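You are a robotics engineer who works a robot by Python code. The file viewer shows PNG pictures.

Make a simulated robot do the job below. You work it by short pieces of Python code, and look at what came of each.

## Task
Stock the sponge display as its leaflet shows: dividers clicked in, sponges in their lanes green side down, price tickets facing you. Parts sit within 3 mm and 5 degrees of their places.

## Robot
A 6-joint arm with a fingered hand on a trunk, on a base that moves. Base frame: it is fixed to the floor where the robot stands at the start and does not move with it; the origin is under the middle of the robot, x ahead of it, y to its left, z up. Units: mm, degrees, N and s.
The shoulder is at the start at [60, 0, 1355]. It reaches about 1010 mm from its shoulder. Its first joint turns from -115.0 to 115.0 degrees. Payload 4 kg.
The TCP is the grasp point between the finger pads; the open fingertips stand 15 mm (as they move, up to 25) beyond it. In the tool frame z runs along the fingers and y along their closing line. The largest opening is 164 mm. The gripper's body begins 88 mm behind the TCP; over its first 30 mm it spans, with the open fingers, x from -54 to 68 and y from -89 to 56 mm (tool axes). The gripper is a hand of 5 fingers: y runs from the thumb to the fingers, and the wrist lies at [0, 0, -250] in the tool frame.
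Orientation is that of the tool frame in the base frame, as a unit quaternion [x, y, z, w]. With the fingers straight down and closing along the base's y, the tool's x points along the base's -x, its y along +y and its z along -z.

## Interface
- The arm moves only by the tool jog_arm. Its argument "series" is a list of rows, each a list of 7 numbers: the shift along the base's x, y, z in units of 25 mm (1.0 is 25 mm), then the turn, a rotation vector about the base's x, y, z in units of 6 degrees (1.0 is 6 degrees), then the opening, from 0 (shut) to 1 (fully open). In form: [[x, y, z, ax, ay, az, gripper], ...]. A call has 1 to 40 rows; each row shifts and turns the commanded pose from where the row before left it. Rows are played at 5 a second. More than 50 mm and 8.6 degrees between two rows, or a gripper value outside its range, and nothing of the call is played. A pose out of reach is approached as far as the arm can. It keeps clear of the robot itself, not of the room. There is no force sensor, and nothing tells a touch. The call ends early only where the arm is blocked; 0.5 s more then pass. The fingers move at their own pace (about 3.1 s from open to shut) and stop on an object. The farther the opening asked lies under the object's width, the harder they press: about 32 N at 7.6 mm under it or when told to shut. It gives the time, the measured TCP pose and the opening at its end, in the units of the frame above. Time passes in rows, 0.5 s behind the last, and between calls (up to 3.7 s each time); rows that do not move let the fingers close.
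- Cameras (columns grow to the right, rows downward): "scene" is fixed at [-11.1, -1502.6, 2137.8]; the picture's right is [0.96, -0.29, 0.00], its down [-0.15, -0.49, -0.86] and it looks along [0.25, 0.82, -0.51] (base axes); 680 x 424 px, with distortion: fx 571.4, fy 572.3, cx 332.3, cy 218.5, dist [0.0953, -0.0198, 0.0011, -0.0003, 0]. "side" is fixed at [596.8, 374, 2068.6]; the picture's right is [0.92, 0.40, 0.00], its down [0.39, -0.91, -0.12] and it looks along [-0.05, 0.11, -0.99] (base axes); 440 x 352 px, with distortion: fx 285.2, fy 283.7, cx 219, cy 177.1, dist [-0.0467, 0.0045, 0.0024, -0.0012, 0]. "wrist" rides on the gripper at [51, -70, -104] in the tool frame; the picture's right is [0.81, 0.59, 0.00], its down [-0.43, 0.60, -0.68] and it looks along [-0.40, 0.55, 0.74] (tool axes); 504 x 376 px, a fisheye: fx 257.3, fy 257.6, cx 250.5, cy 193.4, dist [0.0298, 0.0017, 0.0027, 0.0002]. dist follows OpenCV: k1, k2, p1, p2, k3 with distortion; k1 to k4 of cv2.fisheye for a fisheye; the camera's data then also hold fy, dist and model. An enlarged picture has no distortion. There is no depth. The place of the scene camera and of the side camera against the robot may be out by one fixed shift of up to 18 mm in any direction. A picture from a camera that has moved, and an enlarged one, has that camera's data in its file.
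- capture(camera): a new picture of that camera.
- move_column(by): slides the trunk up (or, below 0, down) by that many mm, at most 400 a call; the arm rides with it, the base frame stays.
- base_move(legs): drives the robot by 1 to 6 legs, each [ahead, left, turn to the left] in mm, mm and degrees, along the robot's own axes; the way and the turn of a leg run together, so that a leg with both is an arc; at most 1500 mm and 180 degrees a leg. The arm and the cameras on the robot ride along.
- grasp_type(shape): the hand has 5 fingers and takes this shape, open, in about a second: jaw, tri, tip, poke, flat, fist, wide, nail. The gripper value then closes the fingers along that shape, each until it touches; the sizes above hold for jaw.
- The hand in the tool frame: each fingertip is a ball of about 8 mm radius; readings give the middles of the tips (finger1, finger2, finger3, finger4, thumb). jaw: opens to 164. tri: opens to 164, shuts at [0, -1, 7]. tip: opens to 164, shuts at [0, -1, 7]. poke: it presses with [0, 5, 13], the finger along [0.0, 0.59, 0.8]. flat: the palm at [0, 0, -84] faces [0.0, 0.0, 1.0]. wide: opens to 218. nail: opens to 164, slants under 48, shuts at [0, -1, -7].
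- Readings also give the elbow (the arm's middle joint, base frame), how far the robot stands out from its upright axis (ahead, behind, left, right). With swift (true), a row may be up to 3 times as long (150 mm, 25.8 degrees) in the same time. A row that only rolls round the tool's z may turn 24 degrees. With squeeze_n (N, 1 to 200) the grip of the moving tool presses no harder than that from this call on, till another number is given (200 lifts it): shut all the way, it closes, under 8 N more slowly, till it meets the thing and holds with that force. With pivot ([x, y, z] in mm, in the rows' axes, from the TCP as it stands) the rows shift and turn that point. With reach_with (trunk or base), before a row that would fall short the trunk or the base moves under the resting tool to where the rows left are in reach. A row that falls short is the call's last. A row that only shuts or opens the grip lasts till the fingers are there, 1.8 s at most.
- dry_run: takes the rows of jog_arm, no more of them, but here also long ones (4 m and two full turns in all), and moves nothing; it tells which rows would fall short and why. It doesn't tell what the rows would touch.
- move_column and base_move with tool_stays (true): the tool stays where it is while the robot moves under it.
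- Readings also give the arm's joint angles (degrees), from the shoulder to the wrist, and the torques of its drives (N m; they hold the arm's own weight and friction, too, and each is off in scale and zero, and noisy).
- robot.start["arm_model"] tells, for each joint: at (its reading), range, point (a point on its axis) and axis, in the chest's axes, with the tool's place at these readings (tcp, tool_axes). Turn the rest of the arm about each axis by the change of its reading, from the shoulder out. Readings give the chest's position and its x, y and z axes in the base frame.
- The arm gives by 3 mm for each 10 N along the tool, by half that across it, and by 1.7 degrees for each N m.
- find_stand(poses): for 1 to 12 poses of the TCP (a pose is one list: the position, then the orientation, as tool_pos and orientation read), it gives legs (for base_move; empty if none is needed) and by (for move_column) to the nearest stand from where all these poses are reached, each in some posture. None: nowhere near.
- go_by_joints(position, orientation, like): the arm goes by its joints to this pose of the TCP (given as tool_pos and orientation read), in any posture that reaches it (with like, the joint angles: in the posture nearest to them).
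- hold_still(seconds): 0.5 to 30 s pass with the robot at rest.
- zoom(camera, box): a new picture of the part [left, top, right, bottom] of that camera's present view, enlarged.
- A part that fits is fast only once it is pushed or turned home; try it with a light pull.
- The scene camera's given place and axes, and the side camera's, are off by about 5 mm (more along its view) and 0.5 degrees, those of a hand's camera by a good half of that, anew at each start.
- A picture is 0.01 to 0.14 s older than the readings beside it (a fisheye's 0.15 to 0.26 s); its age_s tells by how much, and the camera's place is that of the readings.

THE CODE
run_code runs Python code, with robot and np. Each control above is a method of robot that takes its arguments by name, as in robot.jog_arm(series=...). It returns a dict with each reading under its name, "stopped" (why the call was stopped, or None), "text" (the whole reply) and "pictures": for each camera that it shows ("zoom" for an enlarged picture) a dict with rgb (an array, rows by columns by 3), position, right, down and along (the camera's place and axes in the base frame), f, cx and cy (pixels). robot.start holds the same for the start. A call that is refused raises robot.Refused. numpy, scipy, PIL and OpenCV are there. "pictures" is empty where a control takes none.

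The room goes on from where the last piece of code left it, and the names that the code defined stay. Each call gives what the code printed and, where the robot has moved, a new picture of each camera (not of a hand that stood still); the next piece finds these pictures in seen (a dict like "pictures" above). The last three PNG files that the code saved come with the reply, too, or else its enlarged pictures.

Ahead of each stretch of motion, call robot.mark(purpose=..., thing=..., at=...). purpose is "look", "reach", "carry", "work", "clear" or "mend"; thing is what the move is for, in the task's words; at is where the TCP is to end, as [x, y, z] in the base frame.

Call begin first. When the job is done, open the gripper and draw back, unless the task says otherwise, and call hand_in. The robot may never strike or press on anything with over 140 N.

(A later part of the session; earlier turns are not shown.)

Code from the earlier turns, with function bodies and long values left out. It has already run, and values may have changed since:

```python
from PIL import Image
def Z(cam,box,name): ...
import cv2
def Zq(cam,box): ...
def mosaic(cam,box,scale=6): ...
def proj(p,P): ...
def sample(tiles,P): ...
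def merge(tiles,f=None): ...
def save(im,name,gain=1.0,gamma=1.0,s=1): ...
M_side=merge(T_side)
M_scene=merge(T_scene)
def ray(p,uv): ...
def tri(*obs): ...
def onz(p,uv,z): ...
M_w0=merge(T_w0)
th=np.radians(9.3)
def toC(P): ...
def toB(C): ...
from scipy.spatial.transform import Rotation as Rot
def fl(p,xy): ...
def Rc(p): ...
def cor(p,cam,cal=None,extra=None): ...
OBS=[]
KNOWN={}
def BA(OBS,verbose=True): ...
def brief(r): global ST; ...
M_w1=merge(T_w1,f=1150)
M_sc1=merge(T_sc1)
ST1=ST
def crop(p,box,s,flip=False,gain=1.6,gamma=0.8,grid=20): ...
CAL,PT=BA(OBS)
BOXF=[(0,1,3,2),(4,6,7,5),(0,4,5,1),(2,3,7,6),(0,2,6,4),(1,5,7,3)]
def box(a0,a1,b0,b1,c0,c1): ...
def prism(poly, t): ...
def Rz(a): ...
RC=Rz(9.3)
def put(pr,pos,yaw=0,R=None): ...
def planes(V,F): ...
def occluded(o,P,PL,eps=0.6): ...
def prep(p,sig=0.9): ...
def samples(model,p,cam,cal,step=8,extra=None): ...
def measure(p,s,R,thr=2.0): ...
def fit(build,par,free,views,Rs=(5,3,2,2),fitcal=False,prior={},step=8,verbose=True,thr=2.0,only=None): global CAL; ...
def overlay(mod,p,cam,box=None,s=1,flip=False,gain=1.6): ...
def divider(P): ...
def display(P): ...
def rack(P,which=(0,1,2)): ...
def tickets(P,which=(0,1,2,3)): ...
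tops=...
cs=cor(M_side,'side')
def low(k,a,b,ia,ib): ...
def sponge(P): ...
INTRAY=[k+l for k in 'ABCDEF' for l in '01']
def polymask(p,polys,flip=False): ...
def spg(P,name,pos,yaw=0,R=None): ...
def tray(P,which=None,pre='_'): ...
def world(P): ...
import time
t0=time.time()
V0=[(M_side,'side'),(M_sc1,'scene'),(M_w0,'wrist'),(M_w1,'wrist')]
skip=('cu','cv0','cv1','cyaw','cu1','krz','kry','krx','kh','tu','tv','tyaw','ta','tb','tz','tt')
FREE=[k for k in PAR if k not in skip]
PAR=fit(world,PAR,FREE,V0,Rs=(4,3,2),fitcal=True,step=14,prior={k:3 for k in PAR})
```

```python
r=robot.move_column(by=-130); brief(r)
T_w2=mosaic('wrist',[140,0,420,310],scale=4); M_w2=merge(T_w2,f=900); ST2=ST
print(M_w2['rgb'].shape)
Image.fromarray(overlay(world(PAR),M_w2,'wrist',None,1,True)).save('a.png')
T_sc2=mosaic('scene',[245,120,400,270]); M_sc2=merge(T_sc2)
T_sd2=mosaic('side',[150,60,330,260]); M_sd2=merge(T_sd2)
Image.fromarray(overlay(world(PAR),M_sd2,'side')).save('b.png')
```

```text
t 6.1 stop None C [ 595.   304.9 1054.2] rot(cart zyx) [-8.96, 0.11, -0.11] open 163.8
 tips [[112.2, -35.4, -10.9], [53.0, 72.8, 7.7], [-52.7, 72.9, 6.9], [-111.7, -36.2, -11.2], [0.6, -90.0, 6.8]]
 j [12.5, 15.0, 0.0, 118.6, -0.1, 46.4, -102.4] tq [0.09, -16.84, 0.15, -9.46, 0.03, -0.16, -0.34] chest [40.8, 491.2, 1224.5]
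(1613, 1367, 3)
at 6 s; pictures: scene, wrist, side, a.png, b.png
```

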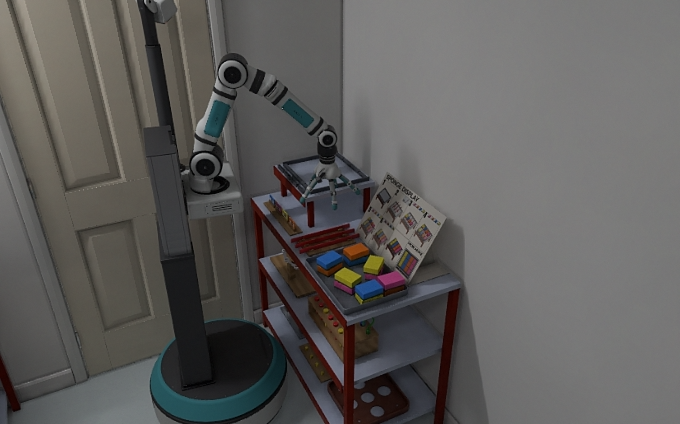

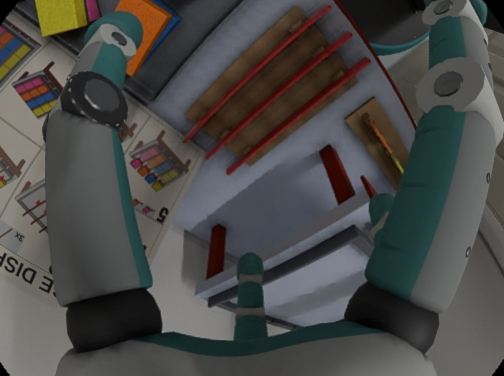

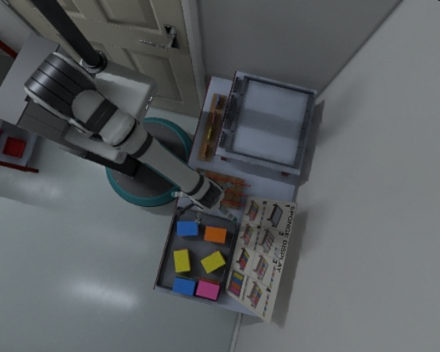

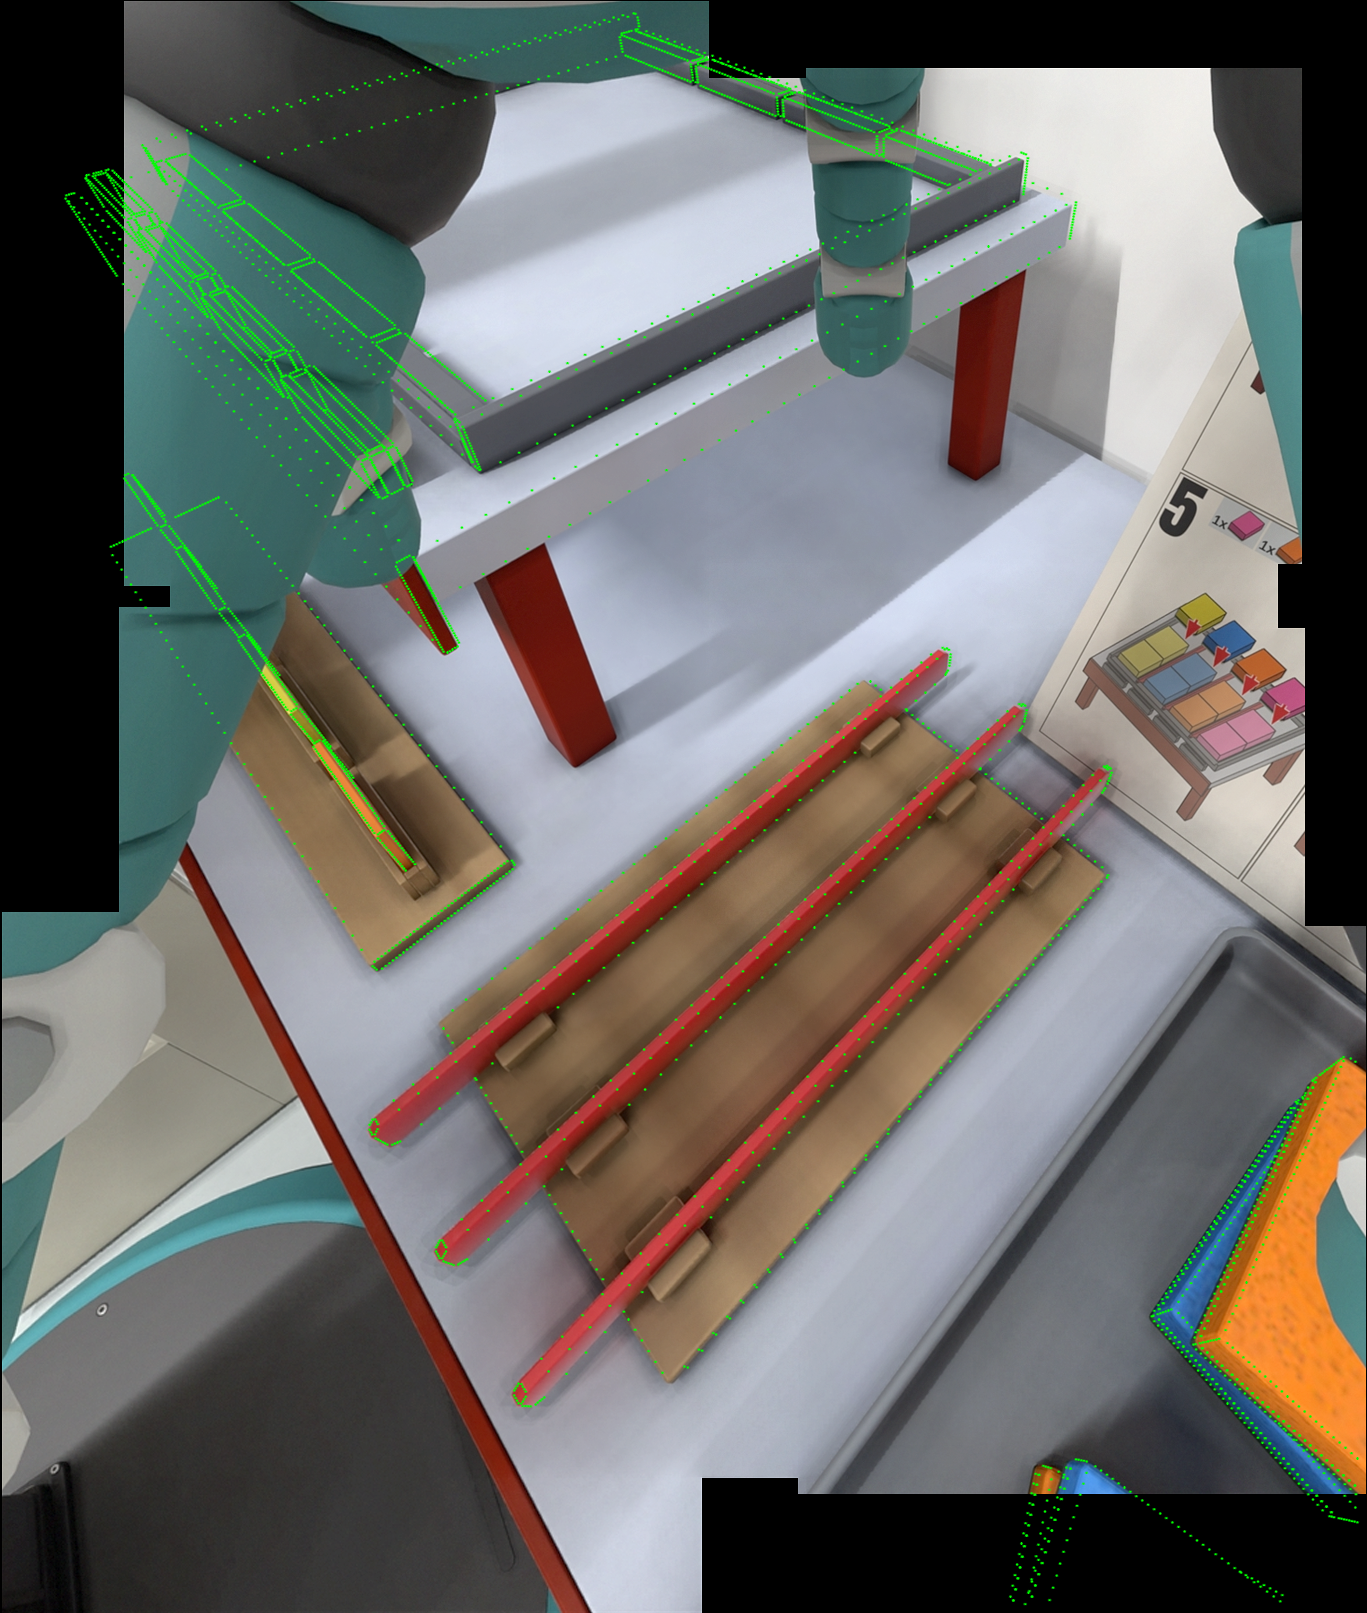

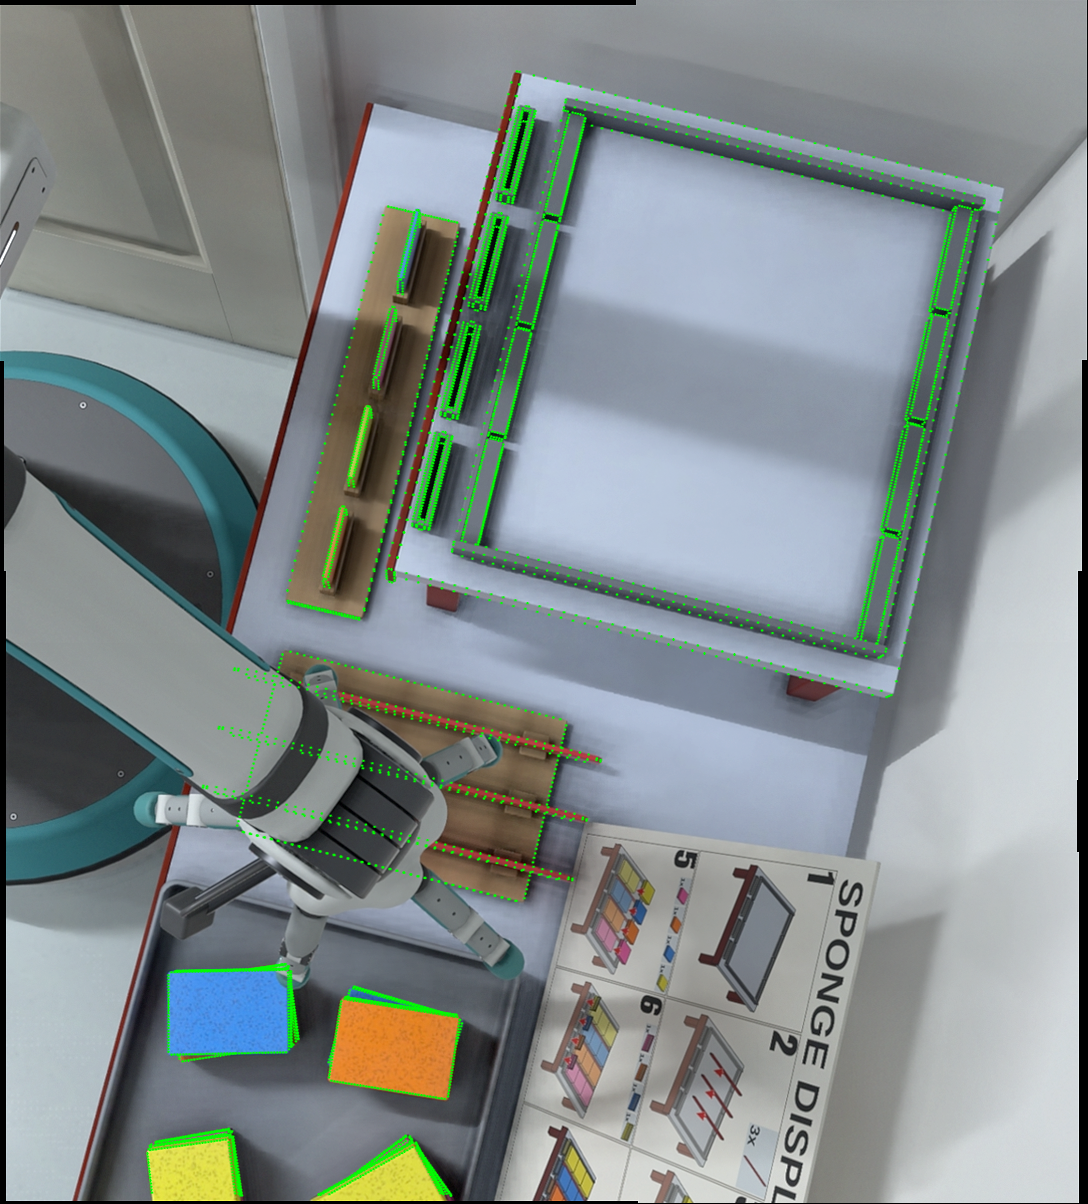

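```python
polymask(M_w2,[[(0,0),(720,0),(720,75),(500,110),(495,160),(425,250),(430,300),(398,390),(428,540),(400,590),(310,595),(200,820),(170,1000),(0,1400)],[(800,0),(930,0),(918,360),(865,385),(812,350)],[(1310,1130),(1367,1130),(1367,1380),(1310,1270)]],True); M_w2['rs']=1.5
V0=[(M_side,'side'),(M_sc1,'scene'),(M_w0,'wrist'),(M_w1,'wrist'),(M_w2,'wrist')]
PAR=fit(world,PAR,FREE,V0,Rs=(4,2.5,2),fitcal=True,step=14,prior={k:5 for k in PAR})
RT_W=None
def toolpose(st,w=None):
    R=Rot.from_quat(st['orientation']).as_matrix(); return np.array(st['tool_pos'],float),R
def tipsB(st): p,R=toolpose(st); return p+np.array(st['fingertips'])@R.T
def tipview(p,cam,st,idx,half=30,s=5,rad=8):
    q=cor(p,cam,CAL,p.get('ex')); out=[]
    for i in idx:
        uv,z=proj(q,tipsB(st)[i]); x,y=uv.round().astype(int)
        im=cv2.copyMakeBorder(p['rgb'],300,300,300,300,cv2.BORDER_CONSTANT)
        c=crop({'rgb':im},(x+300-half,y+300-half,x+300+half,y+300+half),s,grid=0)
        d=tipsB(st)[i]-q['position']; d/=np.linalg.norm(d); e1=np.cross(d,[1,0,0.1]); e1/=np.linalg.norm(e1); e2=np.cross(d,e1); a=np.linspace(0,6.283,40)[:,None]
        for X,Y in (proj(q,np.vstack([tipsB(st)[i]+rad*(np.cos(a)*e1+np.sin(a)*e2),tipsB(st)[i]]))[0]-[x-half,y-half]+.5)*s: cv2.circle(c,(int(X),int(Y)),1,(255,0,0),-1)
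        out.append(c)
    return np.hstack(out)
Image.fromarray(np.vstack([tipview(M_sc2,'scene',ST2,range(5)),tipview(M_sd2,'side',ST2,range(5)),tipview(M_sc1,'scene',ST1,range(5)),tipview(M_scene,'scene',robot.start,range(5))])).save('a.png')
Image.fromarray(tipview(M_w2,'wrist',ST2,[1,2],100,3)).save('b.png')
```

```text
n [2055, 1613, 1137, 1758, 1217] med px [0.27, 0.4, 0.37, 0.31, 0.3]
du=756.56(0.84), dv=657.55(0.88), dz=964.36(0.92), dyaw=-0.25(0.05), dl0=179.29(0.19), dl1=160.67(0.23), dw=180.45(0.22), dt=21.14(0.21), rt=5.63(0.11), rh=43.47(0.40), L=144.82(0.17), Lm=140.38(0.17), Li=129.28(0.15), Wi=154.69(0.20), wt=5.48(0.13), hw=19.72(0.12), hr=11.73(0.16), sw=4.92(0.33), pitch=78.24(0.14), hu=-169.13(0.19), hx=5.64(0.09), hy=32.05(0.16), ix=2.74(0.12), iy=28.85(0.25), hh=15.80(0.20), vu0=611.44(0.73), vu1=611.27(0.71), vu2=611.07(0.70), vv0=403.40(0.74), vv1=358.49(0.72), vv2=313.57(0.71), vy0=-0.25(0.07), vy1=-0.24(0.06), vy2=-0.25(0.06), vL=139.49(0.19), vt=3.73(0.07), vz=812.62(0.94), vh=19.55(0.18), vc=3.43(0.25), ru=611.22(0.70), rv=358.75(0.73), ryaw=-0.25(0.07), ra=109.82(0.14), rb=69.76(0.10), rz=811.34(0.96), cz=805.22(0.99), bu=522.32(0.82), bv=626.36(0.90), byaw=0.30(0.07), ba=29.80(0.08), bb=160.36(0.33), bz=812.40(1.01), ku0=521.73(0.91), ku1=522.16(0.85), ku2=522.66(0.80), ku3=523.17(0.76), kv0=743.97(1.03), kv1=665.73(0.98), kv2=587.41(0.91), kv3=509.42(0.86), kz=855.47(1.00), kw=27.90(0.20), kt=4.70(0.16), A1u=534.19(0.66), A1v=163.55(0.68), A1y=15.07(0.21), B1u=653.09(0.65), B1v=166.73(0.69), B1y=4.73(0.12), C1u=545.25(0.64), C1v=30.14(0.67), C1y=111.54(0.24), D1u=671.14(0.66), D1v=56.70(0.69), D1y=42.81(0.26), E1u=579.31(0.65), E1v=-66.27(0.67), E1y=2.31(0.22), F1u=676.76(0.67), F1v=-56.91(0.69), F1y=-1.36(0.25), sL=41.99(0.06), sW=28.49(0.05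), sh=29.00(0.12), sz=809.98(0.94), sg=6.25(0.14), A0u=534.83(0.66), A0v=161.43(0.69), A0y=22.28(0.27), B0u=653.04(0.66), B0v=168.86(0.69), B0y=-2.39(0.14), C0u=543.06(0.65), C0v=29.09(0.69), C0y=113.60(0.29), D0u=672.58(0.68), D0v=55.14(0.72), D0y=49.90(0.40), E0u=579.35(0.67), E0v=-67.68(0.69), E0y=-3.72(0.35), F0u=676.78(0.81), F0v=-54.76(0.70), F0y=2.27(0.41)
{'side': array([ 0.06,  6.33, -4.34,  0.19,  0.38,  0.15]), 'scene': array([-4.6 ,  2.18, 10.75,  0.3 ,  0.12,  0.38]), 'wrist': array([-4.76,  3.48,  1.9 , -0.24,  0.11,  0.34]), 'shift': array([-10.97,  -9.92,  -9.28])} [array([ 0.23, -0.44, -0.12,  0.06,  0.04,  0.04]), array([-0.08,  0.09,  0.76, -0.02,  0.01, -0.01]), array([-0.3 ,  0.46, -0.63, -0.06, -0.04, -0.01])] [2.36 2.37 3.2  0.06 0.06 0.05 2.28 2.47 3.27 0.04 0.04 0.04 0.65 0.78 0.85 0.04 0.05 0.05 2.31 2.69 3.17]
at 6 s; pictures: a.png, b.png
```

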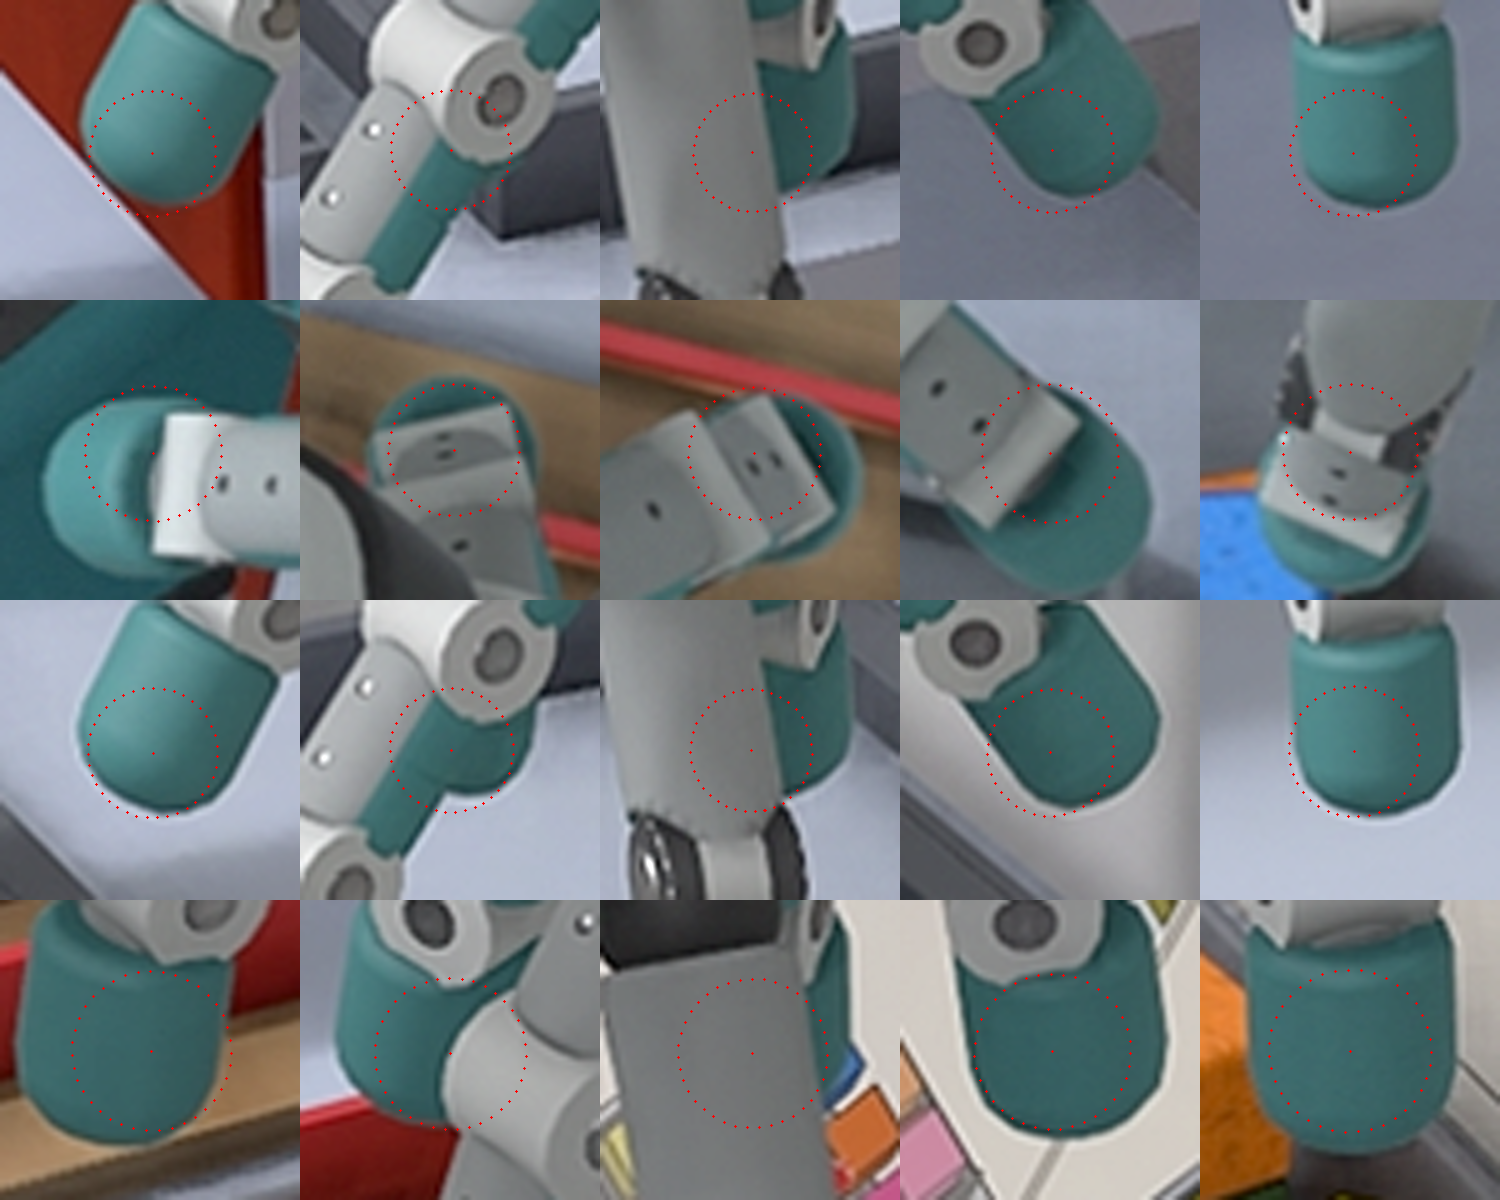

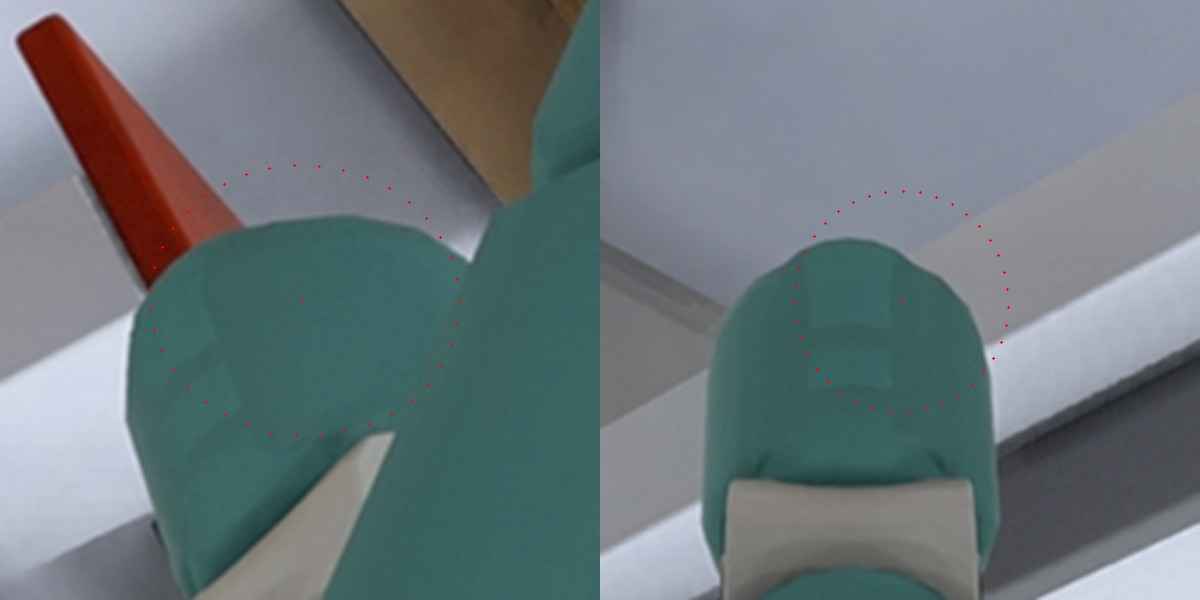

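```python
import inspect
OBS=[]; KNOWN={}
def addtip(p,cam,st,i,dxy,sig,s=5,a=2.3,b=2.3):
    uv=proj(cor(p,cam,CAL,p.get('ex')),tipsB(st)[i])[0].round()+np.array(dxy)/s
    t=np.array(st['fingertips'][i]); rad=np.r_[t[:2]/np.linalg.norm(t[:2]),0]; pos,R=toolpose(st)
    n='tip%d'%len(OBS); KNOWN[n]=pos+R@(t+a*rad-[0,0,b]); OBS.append((p,cam,n,uv,np.array(sig,float)))
for i,c in {0:(164-152,122-152),3:(1078-1052,115-152),4:(1376-1352,125-152)}.items(): addtip(M_sc2,'scene',ST2,i,c,(1.2,2))
for i,c in {0:(163-152,727-752),3:(1079-1052,725-752),4:(1377-1352,731-752)}.items(): addtip(M_sc1,'scene',ST1,i,c,(1.2,2))
for i,c in {0:(130-152,488-452),1:(455-452,458-452),2:(778-752,478-452),3:(1067-1052,510-452),4:(1345-1352,510-452)}.items(): addtip(M_sd2,'side',ST2,i,c,(1.5,1.5))
addtip(M_w2,'wrist',ST2,2,(849-901,360-301),(2,15),s=3)
def fit(build,par,free,views,Rs=(5,3,2,2),fitcal=False,prior={},step=8,verbose=True,thr=2.0,only=None):
    global CAL
    par=dict(par); p0=dict(par); cal=CAL
    sig=np.r_[3,3,6,.35,.35,.35,3,3,6,.35,.35,.35,1.7,1.7,3,.2,.2,.2,8,8,8]
    wv=[p for p,c in views if c=='wrist']
    for R in Rs:
        mod=build(par); ms=[measure(p,samples(mod,p,c,cal,step,p.get('ex')),R*p.get('rs',1),thr) for p,c in views]
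        if only:
            keep=[i for i,n in enumerate(mod) if n.startswith(only)]
            ms=[{k:v[np.isin(m['k'],keep)] for k,v in m.items()} for m in ms]
        nf=len(free); cache={}
        def res(x):
            key=x[:nf].tobytes()
            if key not in cache:
                pp=dict(par); pp.update(zip(free,x[:nf])); cache[key]=np.vstack([v[0] for v in build(pp).values()])
            VV=cache[key]; r=[]
            cl={'side':x[nf:nf+6],'scene':x[nf+6:nf+12],'wrist':x[nf+12:nf+18],'shift':x[nf+18:nf+21]} if fitcal else cal
            iw=0
            for (p,c),m in zip(views,ms):
                ex=p.get('ex')
                if fitcal and c=='wrist': ex=x[nf+21+6*iw:nf+27+6*iw]; iw+=1
                P=VV[m['ia']]*(1-m['t'][:,None])+VV[m['ib']]*m['t'][:,None]
                rr=((proj(cor(p,c,cl,ex),P)[0]-m['m'])*m['n']).sum(1)/p.get('rs',1)
                r.append(np.sign(rr)*np.sqrt(np.log1p((rr/0.7)**2))*0.5*p.get('w',1)*np.minimum(1,m['G']/8)**.5)
            pr=[(x[i]-p0[k])/prior.get(k,10.) for i,k in enumerate(free)]
            if fitcal:
                pr=np.r_[pr,x[nf:nf+21]/sig,x[nf+21:]/np.ravel([p.get('exs',[.4,.4,.4,.06,.06,.06]) for p in wv])]
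                pr=np.r_[pr,np.ravel([(proj(cor(p,c,cl),KNOWN[n])[0]-uv)/s for p,c,n,uv,s in OBS if n in KNOWN])]
            return np.concatenate(r+[pr])
        x=np.array([par[k] for k in free],float)
        if fitcal: x=np.r_[x,cal['side'],cal['scene'],cal['wrist'],cal['shift'],np.ravel([p.get('ex',np.zeros(6)) for p in wv])]
        I=np.eye(len(x))
        for it in range(8):
            r0=res(x); J=np.stack([(res(x+1e-3*I[i])-r0)/1e-3 for i in range(len(x))],1)
            Hh=J.T@J; dx=-np.linalg.solve(Hh+1e-6*I,J.T@r0); a=1.
            while a>0.05 and (res(x+a*dx)**2).sum()>(r0**2).sum(): a/=2
            x=x+a*dx; cache.clear()
            if np.abs(a*dx).max()<0.01: break
        par.update(zip(free,x[:nf]))
        if fitcal:
            cal={'side':x[nf:nf+6],'scene':x[nf+6:nf+12],'wrist':x[nf+12:nf+18],'shift':x[nf+18:nf+21]}
            for i,p in enumerate(wv): p['ex']=x[nf+21+6*i:nf+27+6*i]
    sd=np.sqrt(np.diag(np.linalg.inv(Hh+1e-6*I)))
    if fitcal: CAL=cal
    if verbose:
        print('n',[len(m['t']) for m in ms],'med px',[round(float(np.median(np.abs(((m['uv']-m['m'])*m['n']).sum(1)))),2) if len(m['t']) else None for m in ms])
        print(', '.join('%s=%.2f(%.2f)'%(k,par[k],s) for k,s in zip(free,sd)))
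        if fitcal:
            with np.printoptions(precision=2):
                print(CAL,[p['ex'] for p in wv],sd[nf:nf+21])
                print('tips',[(proj(cor(p,c,cal),KNOWN[n])[0]-uv) for p,c,n,uv,s in OBS if n in KNOWN])
    return par
M_w0['exs']=[6,6,6,.4,.4,.4]
PAR=fit(world,PAR,FREE,V0,Rs=(3,2,2),fitcal=True,step=14,prior={k:8 for k in PAR})
```

```text
n [2043, 1602, 1135, 1759, 1218] med px [0.27, 0.41, 0.36, 0.31, 0.31]
du=758.26(0.60), dv=662.90(0.79), dz=960.16(0.71), dyaw=-0.53(0.07), dl0=180.35(0.32), dl1=161.66(0.33), dw=181.51(0.35), dt=21.26(0.21), rt=5.67(0.11), rh=43.66(0.41), L=145.69(0.27), Lm=141.22(0.27), Li=130.09(0.24), Wi=155.62(0.30), wt=5.55(0.13), hw=19.89(0.13), hr=11.87(0.16), sw=4.93(0.33), pitch=78.72(0.18), hu=-170.16(0.31), hx=5.67(0.09), hy=32.23(0.17), ix=2.77(0.13), iy=29.02(0.25), hh=15.94(0.20), vu0=611.08(0.40), vu1=610.67(0.39), vu2=610.24(0.38), vv0=407.99(0.47), vv1=362.79(0.43), vv2=317.58(0.41), vy0=-0.53(0.08), vy1=-0.53(0.08), vy2=-0.54(0.08), vL=140.39(0.28), vt=3.75(0.07), vz=807.40(0.85), vh=19.67(0.18), vc=3.49(0.25), ru=610.64(0.36), rv=363.04(0.45), ryaw=-0.53(0.09), ra=110.53(0.21), rb=70.20(0.14), rz=806.11(0.87), cz=799.94(0.92), bu=522.53(0.53), bv=632.75(0.83), byaw=0.01(0.08), ba=29.99(0.09), bb=161.33(0.40), bz=807.16(0.94), ku0=522.53(0.68), ku1=522.55(0.58), ku2=522.67(0.51), ku3=522.77(0.44), kv0=750.99(1.07), kv1=672.24(0.95), kv2=593.46(0.81), kv3=515.02(0.70), kz=850.66(0.89), kw=28.06(0.20), kt=4.71(0.16), A1u=532.05(0.38), A1v=166.97(0.46), A1y=14.76(0.21), B1u=651.85(0.38), B1v=169.56(0.45), B1y=4.44(0.13), C1u=542.47(0.46), C1v=32.67(0.58), C1y=111.26(0.24), D1u=669.29(0.47), D1v=58.75(0.56), D1y=42.50(0.26), E1u=576.22(0.54), E1v=-64.50(0.69), E1y=2.02(0.22), F1u=674.28(0.56), F1v=-55.61(0.69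), F1y=-1.66(0.26), sL=42.24(0.09), sW=28.67(0.07), sh=29.12(0.13), sz=804.68(0.87), sg=6.26(0.15), A0u=532.77(0.40), A0v=164.86(0.49), A0y=21.95(0.28), B0u=651.80(0.39), B0v=171.79(0.46), B0y=-2.78(0.15), C0u=540.32(0.47), C0v=31.67(0.61), C0y=113.34(0.29), D0u=670.71(0.51), D0v=57.15(0.60), D0y=49.56(0.42), E0u=576.25(0.56), E0v=-65.90(0.72), E0y=-4.00(0.36), F0u=674.37(0.73), F0v=-53.43(0.71), F0y=1.99(0.42)
{'side': array([ 4.54,  5.81, -7.86,  0.15,  0.47,  0.44]), 'scene': array([-8.79,  4.62,  1.84,  0.33,  0.34,  0.55]), 'wrist': array([-0.73,  3.19,  4.91, -0.25, -0.1 ,  0.5 ]), 'shift': array([-17.99,  -8.27, -10.32])} [array([ 0.96, -4.45, -2.71, -0.01,  0.03,  0.12]), array([-0.08,  0.04,  0.51, -0.  ,  0.02,  0.03]), array([-0.24,  0.14, -0.4 , -0.02, -0.05,  0.02])] [2.43 2.45 3.32 0.06 0.06 0.07 2.38 2.53 3.97 0.04 0.06 0.05 0.37 0.53 0.69 0.05 0.07 0.07 2.42 2.72 3.21]
tips [array([-0.51,  1.32]), array([1.41, 0.57]), array([0.94, 0.53]), array([-0.26,  0.49]), array([ 0.97, -0.6 ]), array([ 0.89, -0.63]), array([0.65, 0.39]), array([-1.76,  1.36]), array([-1.81, -1.11]), array([ 0.37, -2.88]), array([ 0.24, -1.1 ]), array([1.41, 3.6 ])]
at 6 s; pictures: none, as the robot has not moved
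```

```python
RD=Rot.from_quat([0,1,0,0])
def ori(yaw,pitch=0,roll=0): return Rot.from_euler('ZYX',[9.3+yaw,pitch,roll],degrees=True)*RD
def eul(R): return (Rot.from_euler('z',-th)*R*RD.inv()).as_euler('ZYX',degrees=True)
def camtool(p):  # tool pose from the wrist picture's given axes (finer than the quaternion)
    Rt=Rc(p)@RCT.T; return np.array(p['position'])-Rt@PCT,Rt
_a=np.array([51,-70,0.]);
_r=np.array([0.809017,0.587785,0]); _al=np.array([-0.587785*0.6773,0.809017*0.6773,0.7357]); _al/=np.linalg.norm(_al)
# mount from the views so far
Ms=[toolpose(s)[1].T@Rc(p) for p,s in((M_w0,robot.start),(M_w1,ST1),(M_w2,ST2))]; Ps=[toolpose(s)[1].T@(p['position']-toolpose(s)[0]) for p,s in((M_w0,robot.start),(M_w1,ST1),(M_w2,ST2))]
with np.printoptions(precision=4): print(np.mean(Ms,0),Ps)
RCT=Rot.from_matrix(Ms).mean().as_matrix(); PCT=np.mean(Ps,0)
CMD=dict(p=toC(ST['tool_pos']),e=eul(Rot.from_quat(ST['orientation'])),g=1.0)
def plan(wps,vmax=42,acc=14,wmax=7.5,vend=None,rad=35,nmin=0,grow=None):
    """wps: list of (u,v,z,yaw,pitch,roll); rounded polyline, eased"""
    W=np.array([np.r_[CMD['p'],CMD['e']]]+[np.r_[w,np.zeros(6-len(w))] for w in wps],float)
    pts=[W[0]]
    for i in range(1,len(W)-1):
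        a,b=W[i-1]-W[i],W[i+1]-W[i]; la,lb=np.linalg.norm(a[:3])+1e-6,np.linalg.norm(b[:3])+1e-6
        rr=rad[i-1] if np.ndim(rad) else rad
        A,B=W[i]+a*min(.5,rr/la),W[i]+b*min(.5,rr/lb)
        pts+=[(1-t)**2*A+2*t*(1-t)*W[i]+t*t*B for t in np.linspace(0,1,12)]
    pts=np.array(pts+[W[-1]]); d=np.diff(pts,axis=0)
    ds=np.maximum(np.linalg.norm(d[:,:3],axis=1),np.linalg.norm(d[:,3:],axis=1)*vmax/wmax)+1e-9; S=np.r_[0,np.cumsum(ds)]; L=S[-1]
    s=np.linspace(0,L,400); v=np.minimum(vmax,np.minimum(np.sqrt(2*acc*s+(acc*.3)**2),np.sqrt(2*(vend or acc)*(L-s)+(acc*.15)**2)))
    T=np.r_[0,np.cumsum(np.diff(s)/(.5*(v[1:]+v[:-1])))]; n=max(int(np.ceil(T[-1])),nmin,1)
    sk=np.interp(np.arange(1,n+1)/n*T[-1],T,s)
    return np.stack([np.interp(sk,S,pts[:,j]) for j in range(6)],1)
def torows(Q,G):
    rows=[]; p=CMD['p']; R=ori(*CMD['e'])
    for q,g in zip(Q,G):
        R2=ori(*q[3:]); rows.append(np.r_[toB(q[:3]-p)/25,(R2*R.inv()).as_rotvec(degrees=True)/6,g].tolist()); p=q[:3]; R=R2
    return rows
def play(Q,G=None,dry=False,**kw):
    G=np.full(len(Q),CMD['g'] if G is None else G) if G is None or np.ndim(G)==0 else np.asarray(G,float)
    if dry: r=robot.dry_run(series=torows(Q,G)[:40]); print(len(Q),r['text']); return r
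    for i in range(0,len(Q),40):
        r=robot.jog_arm(series=torows(Q[i:i+40],G[i:i+40]),**kw); j=min(i+40,len(Q))-1
        CMD.update(p=Q[j,:3].copy(),e=Q[j,3:].copy(),g=float(G[j]))
        if r['stopped']: break
    brief(r); print(' rows',len(Q),'cmd',CMD['p'],np.round(CMD['e'],2).tolist(),'meas-cmd',toC(r['tool_pos'])-CMD['p'])
    if r['stopped']: print(r['text']); raise RuntimeError('stopped')
    return r
def hold(n): return np.tile(np.r_[CMD['p'],CMD['e']],(n,1))
Q=plan([(610.2,317.6,872,-0.53)],nmin=13)
r=play(Q,24/164)
```

```text
[[ 0.8096 -0.4327 -0.3967]
 [ 0.587   0.5955  0.5484]
 [-0.0011 -0.6769  0.7361]] [array([  54.105,  -69.605, -102.353]), array([  52.8889,  -70.0894, -103.9947]), array([  53.3332,  -70.7901, -103.9523])]
t 9.9 stop None C [610.1 316.2 873.8] rot(cart zyx) [-0.81, 0.0, 0.0] open 24.4
 tips [[114.4, -36.2, -12.1], [12.1, 16.6, 6.3], [-12.3, 15.5, 6.3], [-113.7, -37.0, -12.2], [-0.6, -20.2, 6.7]]
 j [10.4, 39.1, 0.0, 116.3, 0.1, 24.4, -108.8] tq [0.35, -21.22, 0.33, -6.54, 0.1, -0.18, -0.39] chest [41.3, 491.2, 1224.5]
 rows 13 cmd [610.2 317.6 872. ] [-0.53, 0.0, 0.0] meas-cmd [-0.1 -1.4  1.8]
at 10 s; pictures: scene, wrist, side
```

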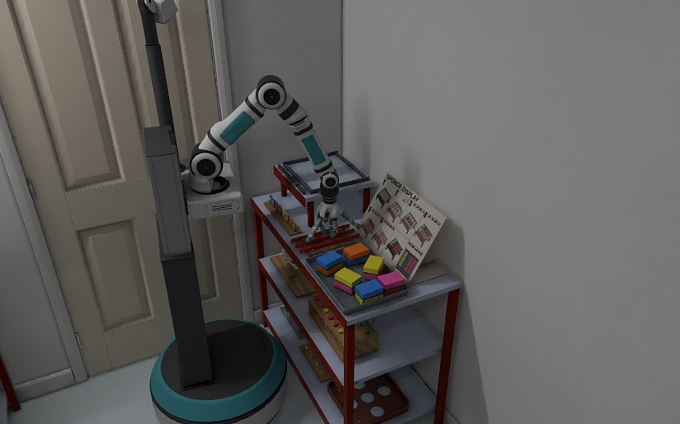

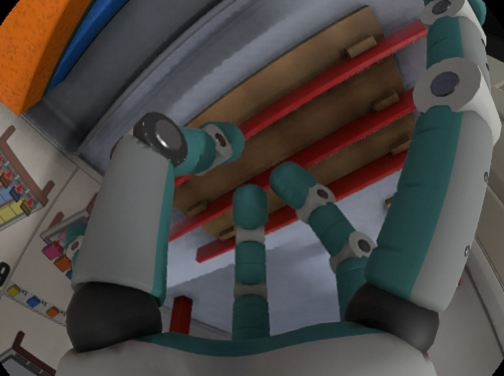

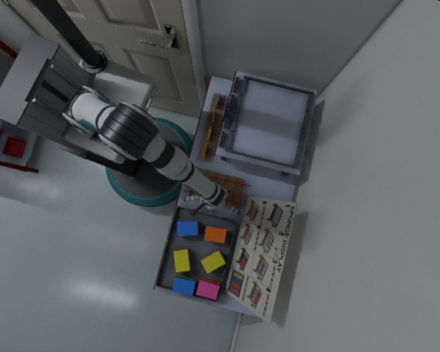

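```python
def proj(p,P):
    P=np.asarray(P,float); d=P-p['position']; z=d@p['along']; x=d@p['right']; y=d@p['down']
    if p.get('eq'):
        r=np.hypot(x,y)+1e-9; k=np.arctan2(r,z)/r; return np.stack([p['cx']+p['f']*x*k,p['cy']+p['f']*y*k],-1),np.hypot(r,z)
    return np.stack([p['cx']+p['f']*x/z,p['cy']+p['f']*y/z],-1),z
def ray(p,uv):
    x,y=(uv[0]-p['cx'])/p['f'],(uv[1]-p['cy'])/p['f']
    if p.get('eq'):
        t=np.hypot(x,y); d=p['along']*np.cos(t)+(p['right']*x+p['down']*y)*np.sinc(t/np.pi)
    else: d=p['along']+p['right']*x+p['down']*y
    return np.array(p['position'],float),d/np.linalg.norm(d)
def wview(box=(50,0,470,340),scale=4,f=900):
    tiles=mosaic('wrist',box,scale); p0=tiles[0]; k=f/257.3
    U,V=np.meshgrid(np.arange((box[0]-250.5)*k,(box[2]-250.5)*k),np.arange((box[1]-193.4)*k,(box[3]-193.4)*k)); t=np.hypot(U,V)/f
    P=p0['position']+1000*(p0['along']*np.cos(t)[...,None]+(U[...,None]*p0['right']+V[...,None]*p0['down'])/f*np.sinc(t/np.pi)[...,None])
    im=np.clip(sample(tiles,P),0,255).astype(np.uint8)
    v=dict(rgb=im,position=p0['position'],right=p0['right'],down=p0['down'],along=p0['along'],f=f,cx=-U[0,0],cy=-V[0,0],eq=True,rs=1.5,st={k:x for k,x in ST.items() if k!='pictures'},cmd=dict(CMD),exs=[.7,.7,.7,.12,.12,.12])
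    WV.append(v); return v
WV=[]
def samples(model,p,cam,cal,step=8,extra=None,mmax=40):
    q=cor(p,cam,cal,extra); o=q['position']; names=list(model); PL=[planes(*model[n]) for n in names]
    off=np.cumsum([0]+[len(model[n][0]) for n in names]); VV=np.vstack([model[n][0] for n in names]); S=[]
    for k,n in enumerate(names):
        if n.startswith('_'): continue
        V,F=model[n]; N,D=PL[k]; front=N@o>D; E={}
        for fi,f in enumerate(F):
            for a,b in zip(f,f[1:]+f[:1]): E.setdefault((min(a,b),max(a,b)),[]).append(fi)
        uv,z=proj(q,V)
        for (a,b),fs in E.items():
            if not front[fs].any() or min(z[a],z[b])<5: continue
            L=np.linalg.norm(uv[a]-uv[b])
            if L<5 or L>20000: continue
            m=int(np.clip(L/step,2,mmax))
            for t in (np.arange(m)+1)/(m+1): S.append((off[k]+a,off[k]+b,t,k,0 if front[fs].all() else 1))
    S=np.array(S); ia=S[:,0].astype(int); ib=S[:,1].astype(int); t=S[:,2]
    P=VV[ia]*(1-t[:,None])+VV[ib]*t[:,None]; uv,_=proj(q,P); h,w=p['rgb'].shape[:2]
    ok=(uv[:,0]>8)&(uv[:,0]<w-9)&(uv[:,1]>8)&(uv[:,1]<h-9); ok[ok]&=~occluded(o,P[ok],PL)
    e=proj(q,P+(VV[ib]-VV[ia])*1e-3)[0]-uv; e/=np.linalg.norm(e,axis=1)[:,None]
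    return dict(ia=ia[ok],ib=ib[ok],t=t[ok],k=S[ok,3].astype(int),sil=S[ok,4],uv=uv[ok],e=e[ok],n=e[ok][:,::-1]*[1,-1])
def overlay(mod,p,cam,box=None,s=1,flip=False,gain=1.6,step=4):
    S=samples(mod,p,cam,CAL,step,p.get('ex'),150); h,w=p['rgb'].shape[:2]; box=box or (0,0,w,h)
    c=crop(p,box,s,flip,gain,grid=0 if s<2 else 20); uv=S['uv']
    if 'mask' in p: ui=uv.round().astype(int); uv=uv[p['mask'][ui[:,1],ui[:,0]]==0]
    if flip: uv=np.array([w-1,h-1])-uv
    for x,y in (uv-box[:2]+.5)*s-.5:
        if 0<=x<c.shape[1] and 0<=y<c.shape[0]: cv2.circle(c,(int(round(x*8)),int(round(y*8))),8 if s>1 else 5,(0,255,0),-1,cv2.LINE_AA,3)
    return c
def show(im,name): Image.fromarray(im).save(name)
W3=wview(); show(overlay(world(PAR),W3,'wrist',flip=True),'a.png')
print(toolpose(ST)[1].T@(W3['position']-toolpose(ST)[0]))
```

```text
[  53.   -69.2 -102.6]
at 10 s; pictures: a.png
```

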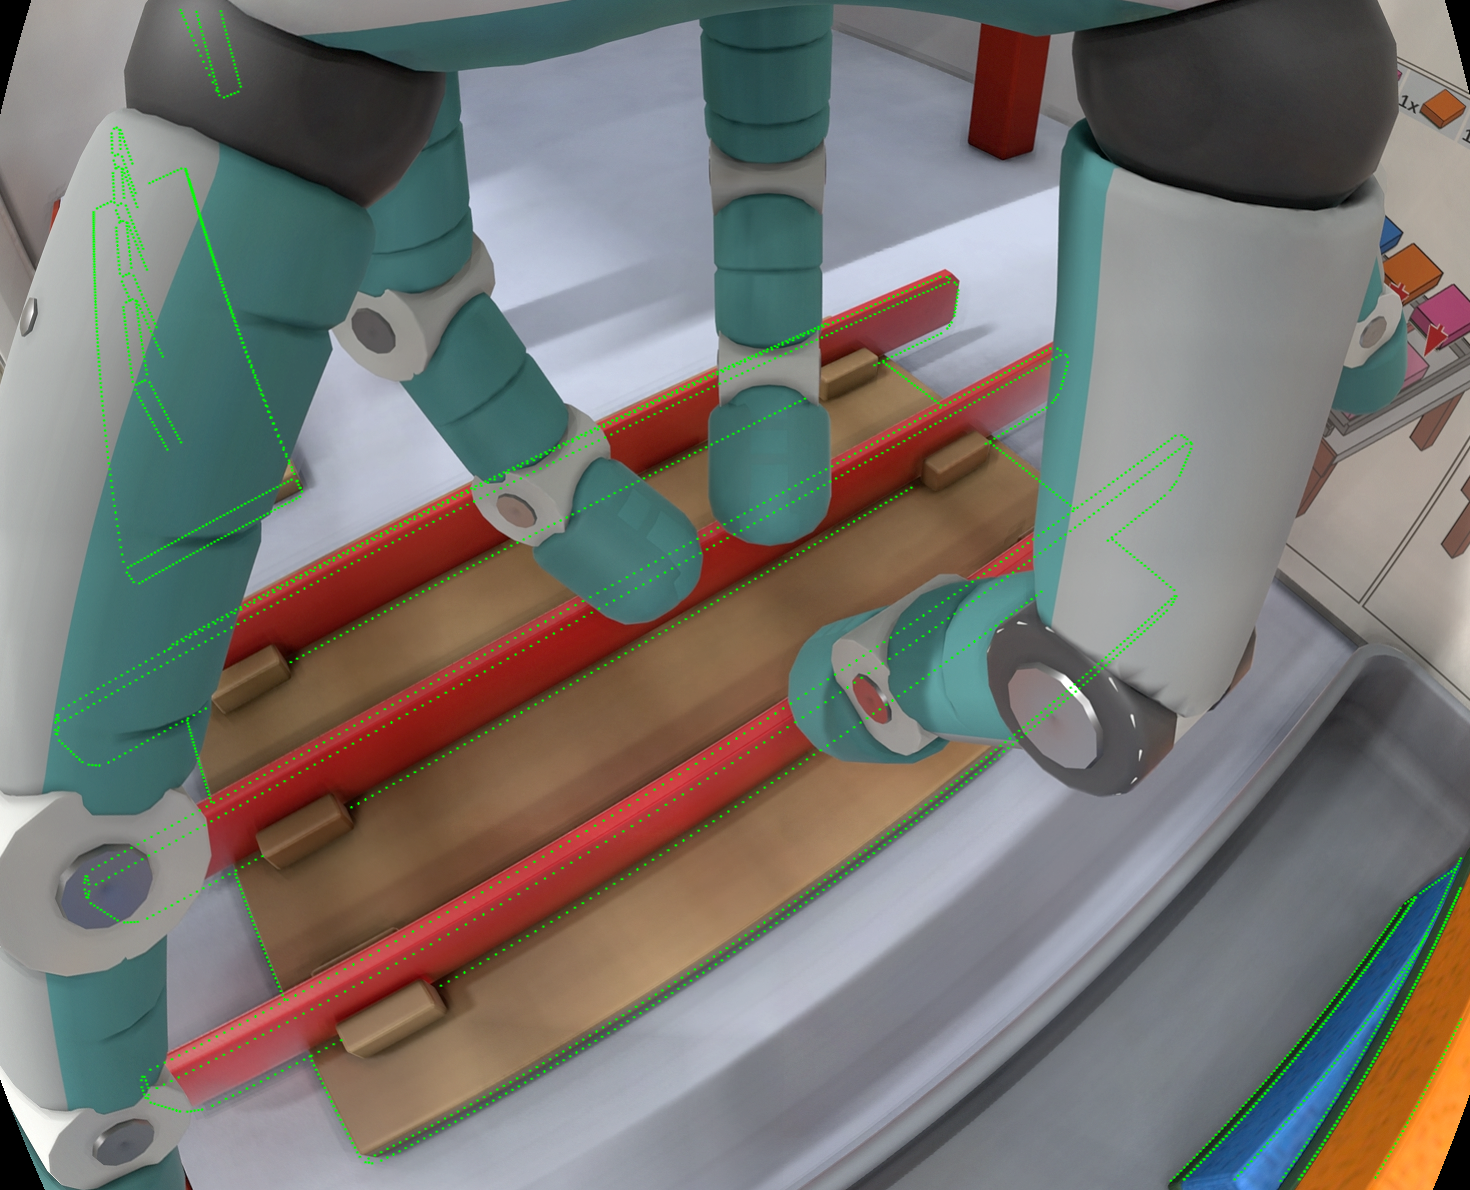

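```python
MASK24=[[(0,0),(1470,0),(1470,420),(1340,420),(1290,560),(1260,680),(1180,735),(1130,805),(1060,795),(1005,750),(900,772),(815,760),(782,690),(810,625),(950,565),(1028,565),(1052,140),(1065,45),(840,15),(838,520),(780,552),(708,520),(705,590),(640,632),(525,555),(465,510),(395,390),(335,350),(305,470),(310,500),(265,540),(200,780),(218,860),(175,960),(178,1060),(200,1120),(190,1190),(0,1190)],]
MASK24=[MASK24[0]]
def setmask(v,polys,holes=()):
    m=np.zeros(v['rgb'].shape[:2],np.uint8)
    for q in polys: cv2.fillPoly(m,[np.array(q,np.int32)],1)
    for q in holes: cv2.fillPoly(m,[np.array(q,np.int32)],0)
    v['mask']=m[::-1,::-1].copy()
HOLE24=[[(468,78),(695,40),(705,400),(700,510),(620,445),(575,395),(500,290),(500,250),(478,225)]]
setmask(W3,MASK24,HOLE24)
for p in (M_w1,M_w2): p['exs']=[.7,.7,.7,.12,.12,.12]
addtip(W3,'wrist',ST,2,(0,0),(3,30),s=1); o=OBS[-1]; OBS[-1]=(o[0],o[1],o[2],np.array([W3['rgb'].shape[1]-1-770,W3['rgb'].shape[0]-1-485.]),o[4])
V0=[(M_side,'side'),(M_sc1,'scene'),(M_w0,'wrist'),(M_w1,'wrist'),(M_w2,'wrist'),(W3,'wrist')]
PAR=fit(world,PAR,FREE,V0,Rs=(5,3,2),fitcal=True,step=14,prior={k:8 for k in PAR})
show(overlay(world(PAR),W3,'wrist',flip=True),'a.png')
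```

```text
n [2041, 1599, 1129, 1764, 1215, 495] med px [0.29, 0.42, 0.34, 0.34, 0.31, 0.45]
du=759.17(0.59), dv=662.40(0.77), dz=960.21(0.69), dyaw=-0.65(0.07), dl0=180.18(0.31), dl1=161.55(0.32), dw=181.39(0.33), dt=21.14(0.21), rt=5.65(0.12), rh=43.52(0.42), L=145.52(0.26), Lm=141.61(0.25), Li=130.02(0.23), Wi=155.59(0.29), wt=5.66(0.13), hw=20.03(0.13), hr=11.87(0.16), sw=4.95(0.33), pitch=78.68(0.18), hu=-170.01(0.29), hx=5.66(0.09), hy=32.22(0.17), ix=2.84(0.13), iy=28.99(0.25), hh=16.00(0.20), vu0=611.58(0.40), vu1=611.12(0.39), vu2=610.58(0.38), vv0=408.08(0.47), vv1=362.91(0.43), vv2=317.77(0.41), vy0=-0.65(0.08), vy1=-0.63(0.08), vy2=-0.65(0.08), vL=140.20(0.27), vt=3.73(0.06), vz=807.64(0.82), vh=19.62(0.14), vc=3.48(0.25), ru=611.12(0.36), rv=363.22(0.45), ryaw=-0.64(0.08), ra=110.39(0.20), rb=70.11(0.13), rz=806.34(0.83), cz=800.17(0.88), bu=523.65(0.53), bv=632.91(0.80), byaw=-0.11(0.08), ba=29.94(0.09), bb=161.25(0.38), bz=807.41(0.90), ku0=523.85(0.68), ku1=523.70(0.59), ku2=523.67(0.51), ku3=523.62(0.44), kv0=751.10(1.04), kv1=672.40(0.93), kv2=593.65(0.79), kv3=515.26(0.69), kz=850.82(0.87), kw=28.02(0.20), kt=4.69(0.16), A1u=532.20(0.38), A1v=167.48(0.46), A1y=14.62(0.21), B1u=651.88(0.38), B1v=169.76(0.45), B1y=4.33(0.12), C1u=542.29(0.45), C1v=33.32(0.57), C1y=111.10(0.25), D1u=668.96(0.46), D1v=59.11(0.55), D1y=42.40(0.26), E1u=575.69(0.53), E1v=-63.78(0.67), E1y=1.93(0.23), F1u=673.65(0.56), F1v=-55.14(0.66), F1y=-1.83(0.26), sL=42.13(0.08), sW=28.61(0.07), sh=29.19(0.12), sz=804.77(0.83), sg=6.13(0.12), A0u=532.93(0.40), A0v=165.46(0.48), A0y=21.71(0.27), B0u=651.85(0.39), B0v=172.25(0.45), B0y=-2.66(0.12), C0u=540.19(0.47), C0v=32.44(0.59), C0y=113.24(0.29), D0u=670.42(0.50), D0v=57.61(0.58), D0y=49.41(0.41), E0u=575.71(0.56), E0v=-65.17(0.69),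 E0y=-4.08(0.36), F0u=673.86(0.73), F0v=-52.94(0.68), F0y=1.98(0.42)
{'side': array([ 5.12,  7.46, -7.92,  0.19,  0.55,  0.56]), 'scene': array([-10.57,   4.31,   4.65,   0.35,   0.43,   0.61]), 'wrist': array([-1.1 ,  2.7 ,  5.5 , -0.24, -0.1 ,  0.54]), 'shift': array([-19.92,  -8.  , -11.26])} [array([ 2.69, -4.22, -2.45, -0.05, -0.05,  0.19]), array([-0.07,  0.54,  0.48, -0.04, -0.02,  0.1 ]), array([ 0.05,  0.91, -0.66, -0.04, -0.12,  0.08]), array([ 0.08, -1.01,  0.55,  0.01,  0.08,  0.05])] [2.43 2.45 3.3  0.06 0.06 0.07 2.39 2.52 3.87 0.04 0.06 0.05 0.35 0.58 0.73 0.07 0.08 0.08 2.42 2.72 3.19]
tips [array([-0.73,  1.57]), array([1.44, 0.46]), array([1.06, 0.63]), array([-0.51,  0.44]), array([ 0.99, -0.98]), array([ 1.  , -0.82]), array([0.15, 0.8 ]), array([-2.36,  1.3 ]), array([-2.09, -1.45]), array([ 0.62, -3.1 ]), array([ 0.25, -0.8 ]), array([3.24, 6.89]), array([-6.27,  2.27])]
at 10 s; pictures: a.png
```

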